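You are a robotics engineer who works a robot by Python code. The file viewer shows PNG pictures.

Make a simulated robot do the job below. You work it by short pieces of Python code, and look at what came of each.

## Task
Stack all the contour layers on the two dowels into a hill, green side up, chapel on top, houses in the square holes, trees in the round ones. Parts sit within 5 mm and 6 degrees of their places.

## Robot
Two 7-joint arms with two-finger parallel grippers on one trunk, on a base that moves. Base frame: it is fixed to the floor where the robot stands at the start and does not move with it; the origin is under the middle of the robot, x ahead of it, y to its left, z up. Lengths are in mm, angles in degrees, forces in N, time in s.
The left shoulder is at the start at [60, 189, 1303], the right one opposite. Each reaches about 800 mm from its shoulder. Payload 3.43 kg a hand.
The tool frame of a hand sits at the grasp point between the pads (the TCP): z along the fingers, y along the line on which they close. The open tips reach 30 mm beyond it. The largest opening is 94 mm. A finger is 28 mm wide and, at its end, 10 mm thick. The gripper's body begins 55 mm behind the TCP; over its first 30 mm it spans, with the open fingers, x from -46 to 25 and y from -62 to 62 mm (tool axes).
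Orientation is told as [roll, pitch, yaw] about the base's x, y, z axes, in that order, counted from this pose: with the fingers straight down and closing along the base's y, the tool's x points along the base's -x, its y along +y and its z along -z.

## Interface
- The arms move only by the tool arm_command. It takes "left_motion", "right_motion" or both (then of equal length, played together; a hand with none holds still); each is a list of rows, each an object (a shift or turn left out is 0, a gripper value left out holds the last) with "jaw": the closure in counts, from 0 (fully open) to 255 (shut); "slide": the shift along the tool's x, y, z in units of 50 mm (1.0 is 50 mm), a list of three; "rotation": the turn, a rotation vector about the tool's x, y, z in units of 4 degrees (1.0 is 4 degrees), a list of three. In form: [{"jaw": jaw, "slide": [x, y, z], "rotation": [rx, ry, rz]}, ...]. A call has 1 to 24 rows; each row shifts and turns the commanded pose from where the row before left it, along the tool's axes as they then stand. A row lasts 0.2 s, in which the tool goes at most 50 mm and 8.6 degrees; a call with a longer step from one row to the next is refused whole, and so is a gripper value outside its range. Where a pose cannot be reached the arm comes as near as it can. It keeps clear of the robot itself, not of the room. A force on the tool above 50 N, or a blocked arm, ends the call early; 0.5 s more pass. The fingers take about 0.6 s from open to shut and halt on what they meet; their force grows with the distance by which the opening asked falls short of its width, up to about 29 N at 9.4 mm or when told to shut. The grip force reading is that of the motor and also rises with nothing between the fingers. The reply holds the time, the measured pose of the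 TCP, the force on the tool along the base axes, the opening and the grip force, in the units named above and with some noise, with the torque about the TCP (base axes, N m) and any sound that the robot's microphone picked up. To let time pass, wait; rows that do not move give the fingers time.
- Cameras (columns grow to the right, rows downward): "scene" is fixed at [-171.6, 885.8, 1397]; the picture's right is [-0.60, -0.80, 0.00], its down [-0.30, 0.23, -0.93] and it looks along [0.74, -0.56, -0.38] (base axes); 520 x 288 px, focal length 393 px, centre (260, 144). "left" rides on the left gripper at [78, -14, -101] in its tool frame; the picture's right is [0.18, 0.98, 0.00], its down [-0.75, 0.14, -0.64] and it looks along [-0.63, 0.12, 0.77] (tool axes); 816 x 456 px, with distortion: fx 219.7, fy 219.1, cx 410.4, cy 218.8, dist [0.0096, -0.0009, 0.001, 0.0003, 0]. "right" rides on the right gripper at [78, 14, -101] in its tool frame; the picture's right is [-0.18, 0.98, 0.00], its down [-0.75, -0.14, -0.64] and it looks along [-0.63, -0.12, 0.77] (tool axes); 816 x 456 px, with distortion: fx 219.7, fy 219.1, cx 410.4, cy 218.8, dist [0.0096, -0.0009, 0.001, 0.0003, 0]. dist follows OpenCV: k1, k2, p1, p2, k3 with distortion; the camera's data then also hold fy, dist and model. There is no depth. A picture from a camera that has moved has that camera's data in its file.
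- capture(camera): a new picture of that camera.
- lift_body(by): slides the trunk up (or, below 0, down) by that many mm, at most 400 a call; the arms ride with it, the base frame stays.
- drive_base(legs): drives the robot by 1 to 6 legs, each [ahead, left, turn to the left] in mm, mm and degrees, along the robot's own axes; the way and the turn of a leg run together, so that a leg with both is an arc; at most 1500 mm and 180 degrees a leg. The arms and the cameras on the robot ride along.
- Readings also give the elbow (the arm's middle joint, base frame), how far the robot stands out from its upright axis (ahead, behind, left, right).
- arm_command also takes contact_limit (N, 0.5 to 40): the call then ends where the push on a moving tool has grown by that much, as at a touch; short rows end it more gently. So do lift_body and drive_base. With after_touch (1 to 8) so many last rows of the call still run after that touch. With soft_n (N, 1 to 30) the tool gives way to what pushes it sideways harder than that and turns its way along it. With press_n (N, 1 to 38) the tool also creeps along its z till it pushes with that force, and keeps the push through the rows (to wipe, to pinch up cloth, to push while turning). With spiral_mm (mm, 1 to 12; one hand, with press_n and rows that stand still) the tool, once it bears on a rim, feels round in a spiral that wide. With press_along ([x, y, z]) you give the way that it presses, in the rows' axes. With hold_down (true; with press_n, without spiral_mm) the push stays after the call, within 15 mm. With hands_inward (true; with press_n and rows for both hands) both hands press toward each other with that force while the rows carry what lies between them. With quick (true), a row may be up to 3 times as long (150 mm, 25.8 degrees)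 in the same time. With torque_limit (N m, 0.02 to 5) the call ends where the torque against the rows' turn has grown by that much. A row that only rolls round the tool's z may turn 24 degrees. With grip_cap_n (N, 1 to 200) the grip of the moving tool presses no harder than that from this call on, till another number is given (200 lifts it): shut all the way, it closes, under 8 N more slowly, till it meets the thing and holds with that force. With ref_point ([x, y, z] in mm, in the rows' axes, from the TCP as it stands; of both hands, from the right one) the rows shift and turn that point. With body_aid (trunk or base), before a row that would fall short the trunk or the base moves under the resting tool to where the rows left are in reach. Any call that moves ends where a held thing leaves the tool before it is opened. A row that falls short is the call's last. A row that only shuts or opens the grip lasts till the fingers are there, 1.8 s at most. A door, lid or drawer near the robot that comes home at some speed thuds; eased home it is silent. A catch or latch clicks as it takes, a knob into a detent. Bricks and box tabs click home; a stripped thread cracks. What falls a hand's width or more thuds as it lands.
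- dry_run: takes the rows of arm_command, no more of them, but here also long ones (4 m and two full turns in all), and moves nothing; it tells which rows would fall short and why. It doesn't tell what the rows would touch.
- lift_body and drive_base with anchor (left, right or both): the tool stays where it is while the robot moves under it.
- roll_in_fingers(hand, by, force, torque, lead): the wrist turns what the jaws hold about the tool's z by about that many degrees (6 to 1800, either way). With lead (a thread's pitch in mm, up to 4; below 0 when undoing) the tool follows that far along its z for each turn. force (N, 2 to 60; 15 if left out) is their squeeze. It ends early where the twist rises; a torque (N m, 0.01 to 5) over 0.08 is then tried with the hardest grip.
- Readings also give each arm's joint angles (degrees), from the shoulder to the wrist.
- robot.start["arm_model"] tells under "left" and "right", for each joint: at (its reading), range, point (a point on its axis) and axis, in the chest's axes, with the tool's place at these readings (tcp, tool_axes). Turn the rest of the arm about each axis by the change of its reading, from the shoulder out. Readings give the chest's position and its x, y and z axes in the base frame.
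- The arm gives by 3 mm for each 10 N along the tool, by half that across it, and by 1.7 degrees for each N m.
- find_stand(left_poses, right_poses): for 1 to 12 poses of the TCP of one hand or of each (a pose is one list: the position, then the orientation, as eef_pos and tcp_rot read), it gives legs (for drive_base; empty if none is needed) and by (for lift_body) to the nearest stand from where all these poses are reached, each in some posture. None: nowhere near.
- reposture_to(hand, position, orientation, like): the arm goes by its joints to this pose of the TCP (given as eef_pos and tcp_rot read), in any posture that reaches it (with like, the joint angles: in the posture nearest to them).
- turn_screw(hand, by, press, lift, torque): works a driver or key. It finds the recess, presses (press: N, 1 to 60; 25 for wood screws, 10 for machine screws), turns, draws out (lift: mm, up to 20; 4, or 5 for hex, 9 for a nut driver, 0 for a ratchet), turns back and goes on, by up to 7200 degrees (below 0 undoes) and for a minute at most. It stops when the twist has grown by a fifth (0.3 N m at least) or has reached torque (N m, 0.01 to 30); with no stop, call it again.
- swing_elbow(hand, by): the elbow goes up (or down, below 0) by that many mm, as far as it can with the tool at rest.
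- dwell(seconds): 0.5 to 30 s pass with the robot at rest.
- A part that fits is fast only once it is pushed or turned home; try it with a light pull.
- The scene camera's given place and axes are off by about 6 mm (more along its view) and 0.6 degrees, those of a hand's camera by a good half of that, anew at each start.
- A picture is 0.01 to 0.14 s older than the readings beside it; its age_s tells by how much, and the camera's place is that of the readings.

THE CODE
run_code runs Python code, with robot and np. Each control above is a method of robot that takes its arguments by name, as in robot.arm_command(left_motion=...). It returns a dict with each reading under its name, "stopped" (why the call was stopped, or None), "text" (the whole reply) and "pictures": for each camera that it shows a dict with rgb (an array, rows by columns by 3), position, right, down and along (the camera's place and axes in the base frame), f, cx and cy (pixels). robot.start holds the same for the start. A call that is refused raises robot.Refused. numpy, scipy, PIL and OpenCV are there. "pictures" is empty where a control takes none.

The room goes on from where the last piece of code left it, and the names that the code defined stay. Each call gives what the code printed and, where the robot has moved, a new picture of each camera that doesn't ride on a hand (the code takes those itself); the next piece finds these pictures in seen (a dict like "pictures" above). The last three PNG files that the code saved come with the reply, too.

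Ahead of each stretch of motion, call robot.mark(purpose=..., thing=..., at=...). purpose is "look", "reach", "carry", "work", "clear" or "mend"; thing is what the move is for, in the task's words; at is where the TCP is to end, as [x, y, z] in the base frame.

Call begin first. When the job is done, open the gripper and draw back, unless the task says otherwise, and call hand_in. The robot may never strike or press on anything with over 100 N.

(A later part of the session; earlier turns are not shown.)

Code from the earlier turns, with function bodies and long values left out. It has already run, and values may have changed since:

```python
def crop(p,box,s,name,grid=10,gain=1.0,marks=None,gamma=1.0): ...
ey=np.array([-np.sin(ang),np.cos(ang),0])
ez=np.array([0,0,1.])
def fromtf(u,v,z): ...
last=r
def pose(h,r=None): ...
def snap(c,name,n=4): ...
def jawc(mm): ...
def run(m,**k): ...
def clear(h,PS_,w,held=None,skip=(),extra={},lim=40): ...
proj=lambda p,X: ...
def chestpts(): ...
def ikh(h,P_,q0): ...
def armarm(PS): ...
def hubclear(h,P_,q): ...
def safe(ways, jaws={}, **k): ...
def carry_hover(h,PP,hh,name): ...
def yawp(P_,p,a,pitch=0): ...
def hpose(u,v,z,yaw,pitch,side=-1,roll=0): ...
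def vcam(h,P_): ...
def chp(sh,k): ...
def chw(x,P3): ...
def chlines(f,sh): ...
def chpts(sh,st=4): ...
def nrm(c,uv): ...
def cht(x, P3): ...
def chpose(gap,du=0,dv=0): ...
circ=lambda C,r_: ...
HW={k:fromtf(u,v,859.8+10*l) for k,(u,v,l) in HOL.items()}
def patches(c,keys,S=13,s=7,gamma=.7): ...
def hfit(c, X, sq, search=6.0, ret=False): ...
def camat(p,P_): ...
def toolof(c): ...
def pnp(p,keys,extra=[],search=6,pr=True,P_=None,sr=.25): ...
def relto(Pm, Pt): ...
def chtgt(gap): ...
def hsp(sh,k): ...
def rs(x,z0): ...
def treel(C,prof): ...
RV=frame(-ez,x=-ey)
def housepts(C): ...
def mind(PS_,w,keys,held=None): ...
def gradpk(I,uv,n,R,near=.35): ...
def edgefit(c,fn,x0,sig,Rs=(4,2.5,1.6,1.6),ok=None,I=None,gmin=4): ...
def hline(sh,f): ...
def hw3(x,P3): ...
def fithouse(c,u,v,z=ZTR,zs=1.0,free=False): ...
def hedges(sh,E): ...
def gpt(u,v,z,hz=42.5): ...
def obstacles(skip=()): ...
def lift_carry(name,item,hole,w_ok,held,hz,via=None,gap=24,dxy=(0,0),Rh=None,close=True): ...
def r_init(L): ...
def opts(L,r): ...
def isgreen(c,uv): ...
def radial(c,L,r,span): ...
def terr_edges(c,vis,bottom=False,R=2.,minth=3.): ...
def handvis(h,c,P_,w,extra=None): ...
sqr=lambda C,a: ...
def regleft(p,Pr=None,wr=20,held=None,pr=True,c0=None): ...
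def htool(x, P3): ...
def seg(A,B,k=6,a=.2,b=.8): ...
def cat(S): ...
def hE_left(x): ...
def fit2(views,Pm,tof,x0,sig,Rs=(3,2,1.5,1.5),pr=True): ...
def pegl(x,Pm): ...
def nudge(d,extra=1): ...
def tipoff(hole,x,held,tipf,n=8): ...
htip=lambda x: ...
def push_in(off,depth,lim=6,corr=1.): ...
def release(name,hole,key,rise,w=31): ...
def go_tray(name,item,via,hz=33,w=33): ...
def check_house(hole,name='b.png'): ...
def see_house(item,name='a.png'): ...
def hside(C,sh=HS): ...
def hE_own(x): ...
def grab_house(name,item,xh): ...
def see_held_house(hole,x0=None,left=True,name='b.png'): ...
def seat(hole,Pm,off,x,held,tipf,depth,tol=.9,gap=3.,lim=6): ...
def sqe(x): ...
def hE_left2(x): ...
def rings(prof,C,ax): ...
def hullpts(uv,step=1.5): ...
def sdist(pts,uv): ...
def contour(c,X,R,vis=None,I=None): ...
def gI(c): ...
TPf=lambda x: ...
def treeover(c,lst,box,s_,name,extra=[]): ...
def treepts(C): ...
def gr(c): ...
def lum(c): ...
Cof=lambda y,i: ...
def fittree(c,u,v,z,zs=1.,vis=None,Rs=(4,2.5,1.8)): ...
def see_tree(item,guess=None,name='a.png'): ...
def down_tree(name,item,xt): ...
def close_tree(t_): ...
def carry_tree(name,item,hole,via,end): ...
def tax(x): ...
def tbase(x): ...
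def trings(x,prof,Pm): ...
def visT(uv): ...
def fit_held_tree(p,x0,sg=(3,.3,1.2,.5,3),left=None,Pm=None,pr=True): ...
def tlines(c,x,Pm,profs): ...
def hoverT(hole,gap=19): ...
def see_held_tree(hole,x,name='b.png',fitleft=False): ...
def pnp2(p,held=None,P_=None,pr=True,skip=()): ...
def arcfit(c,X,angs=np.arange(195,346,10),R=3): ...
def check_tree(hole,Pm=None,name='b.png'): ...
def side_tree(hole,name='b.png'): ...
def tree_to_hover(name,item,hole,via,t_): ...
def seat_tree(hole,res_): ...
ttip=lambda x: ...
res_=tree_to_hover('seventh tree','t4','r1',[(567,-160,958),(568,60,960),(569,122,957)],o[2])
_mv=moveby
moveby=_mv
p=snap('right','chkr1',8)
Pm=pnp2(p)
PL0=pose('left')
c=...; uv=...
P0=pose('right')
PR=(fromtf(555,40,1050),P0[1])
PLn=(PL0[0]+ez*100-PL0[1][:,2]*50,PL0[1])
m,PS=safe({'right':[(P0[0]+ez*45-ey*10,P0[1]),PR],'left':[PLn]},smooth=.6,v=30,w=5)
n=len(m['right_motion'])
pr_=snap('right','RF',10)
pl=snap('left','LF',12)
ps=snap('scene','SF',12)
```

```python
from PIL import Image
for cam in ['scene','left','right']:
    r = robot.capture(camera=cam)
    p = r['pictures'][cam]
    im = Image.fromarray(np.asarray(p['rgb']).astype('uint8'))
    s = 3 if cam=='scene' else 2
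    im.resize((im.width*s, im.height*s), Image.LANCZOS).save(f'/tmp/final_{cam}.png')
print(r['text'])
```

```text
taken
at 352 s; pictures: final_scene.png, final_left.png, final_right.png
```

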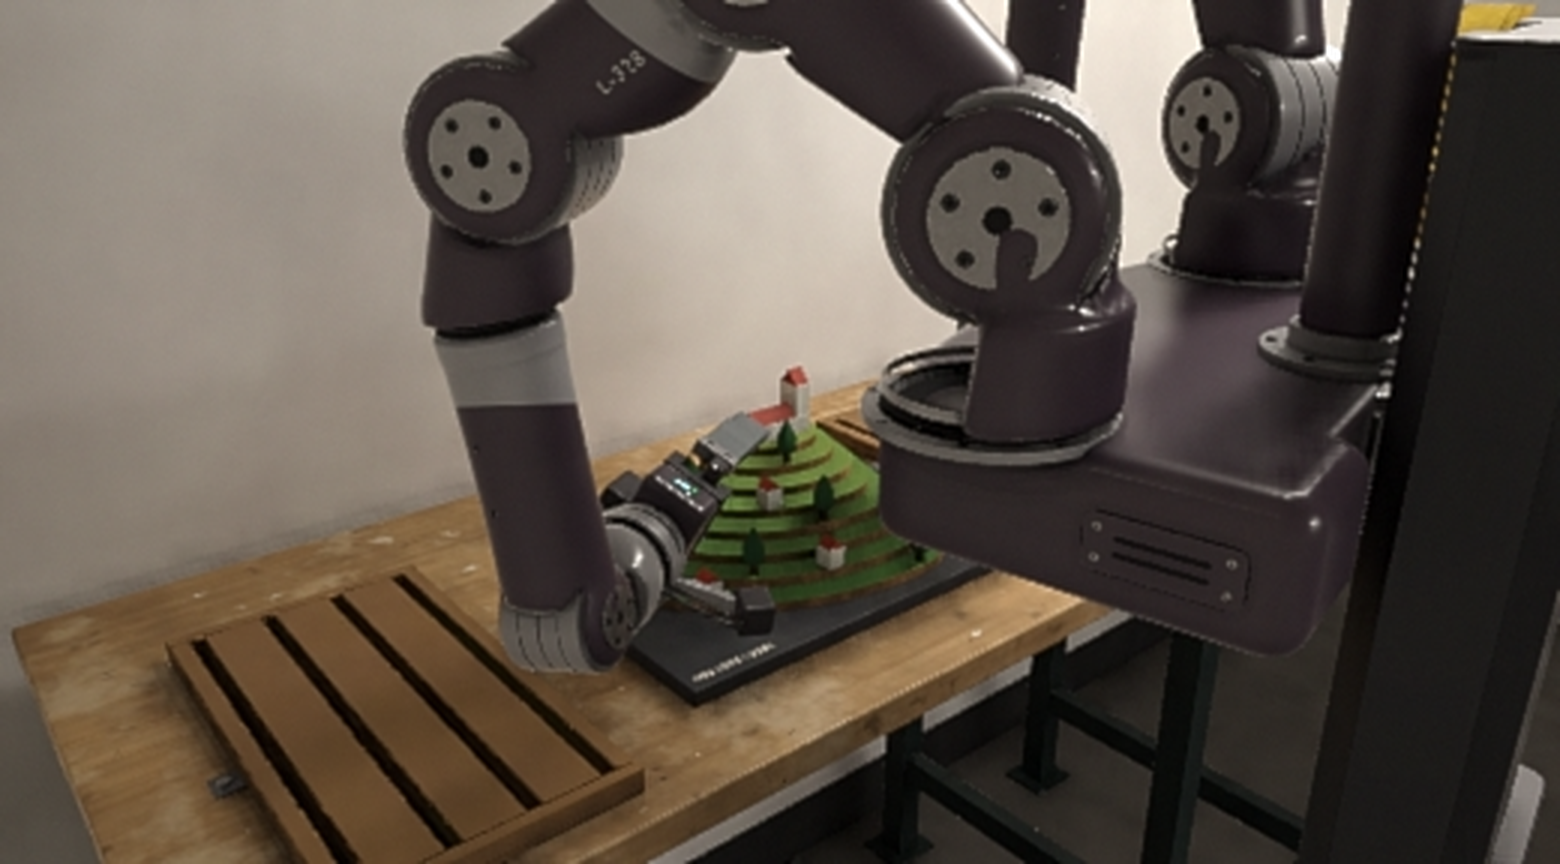

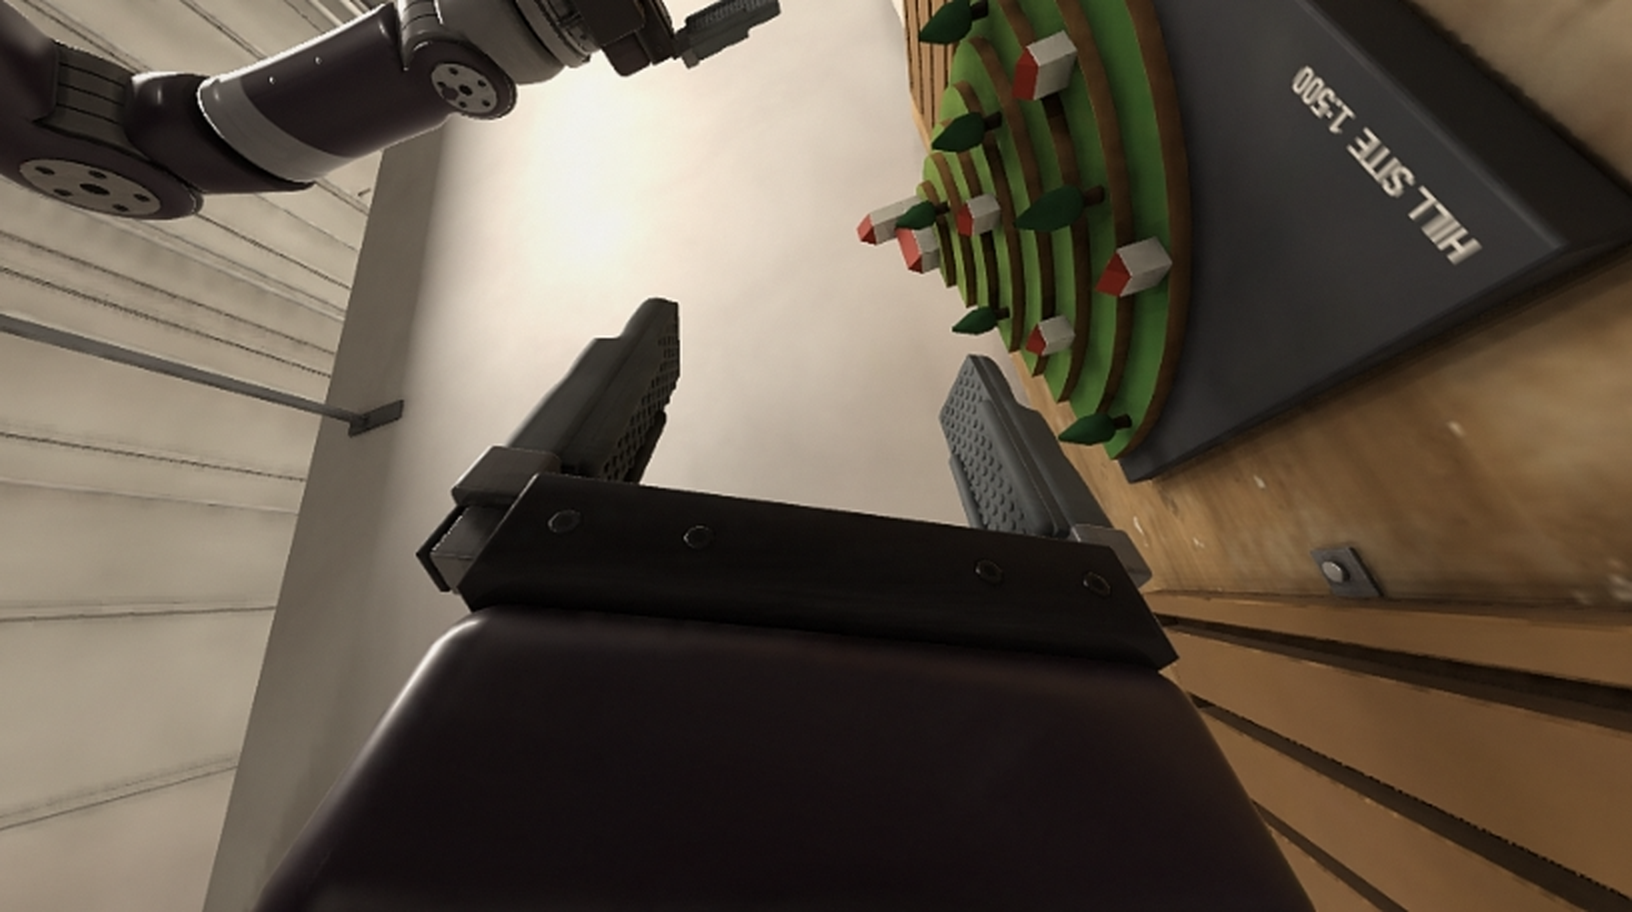

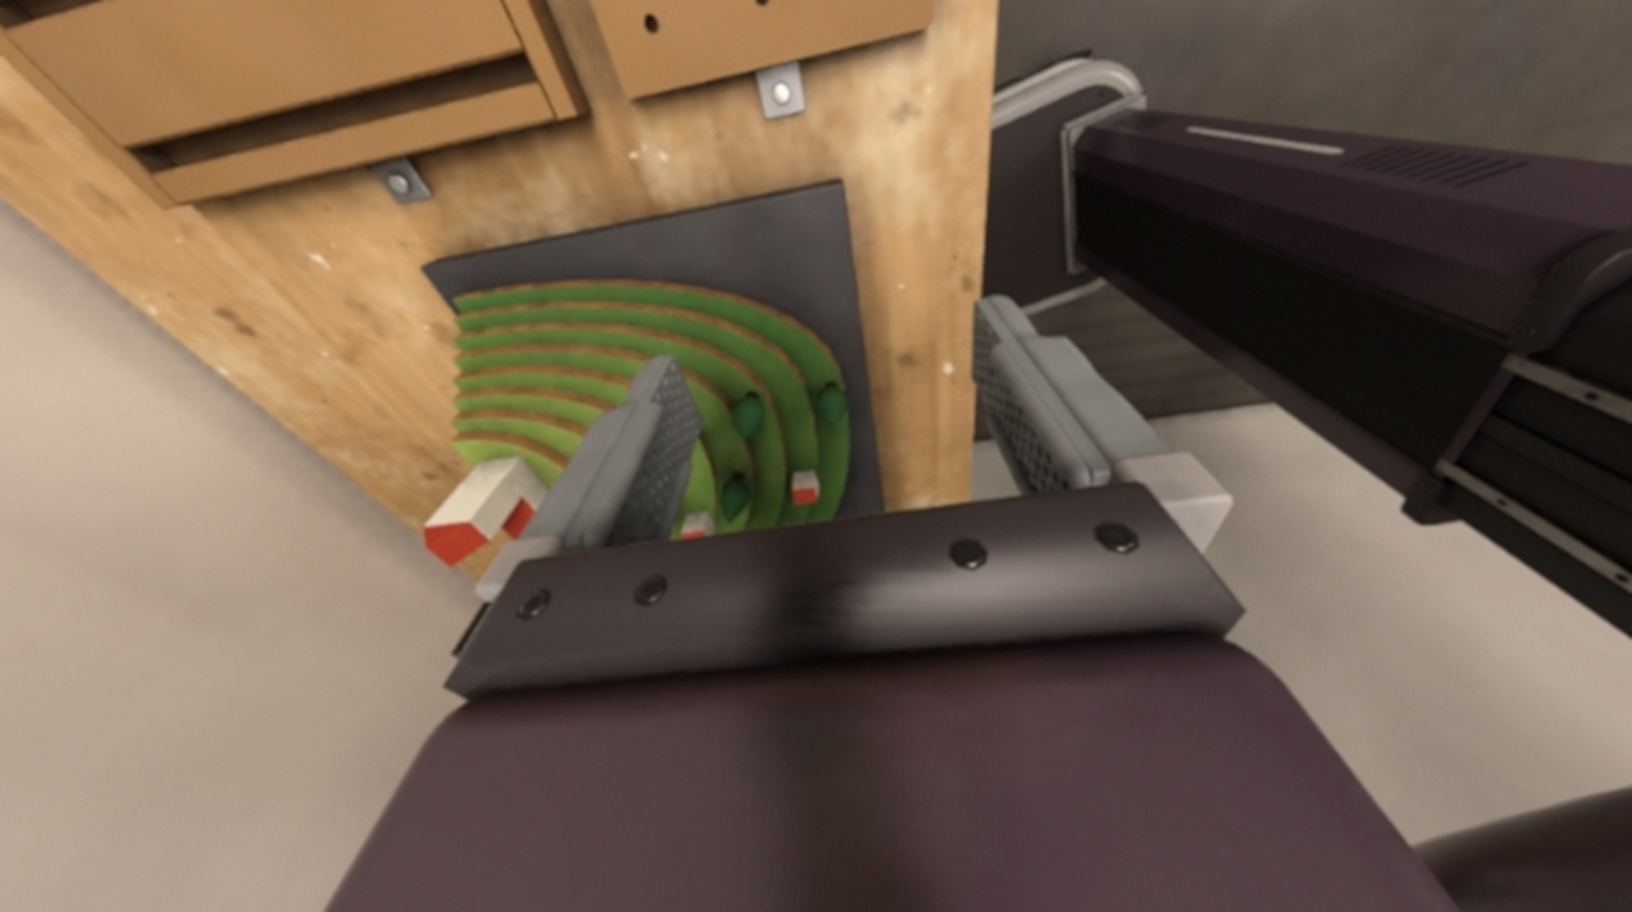

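Request:
hand_in()

```text
Handed in.
```

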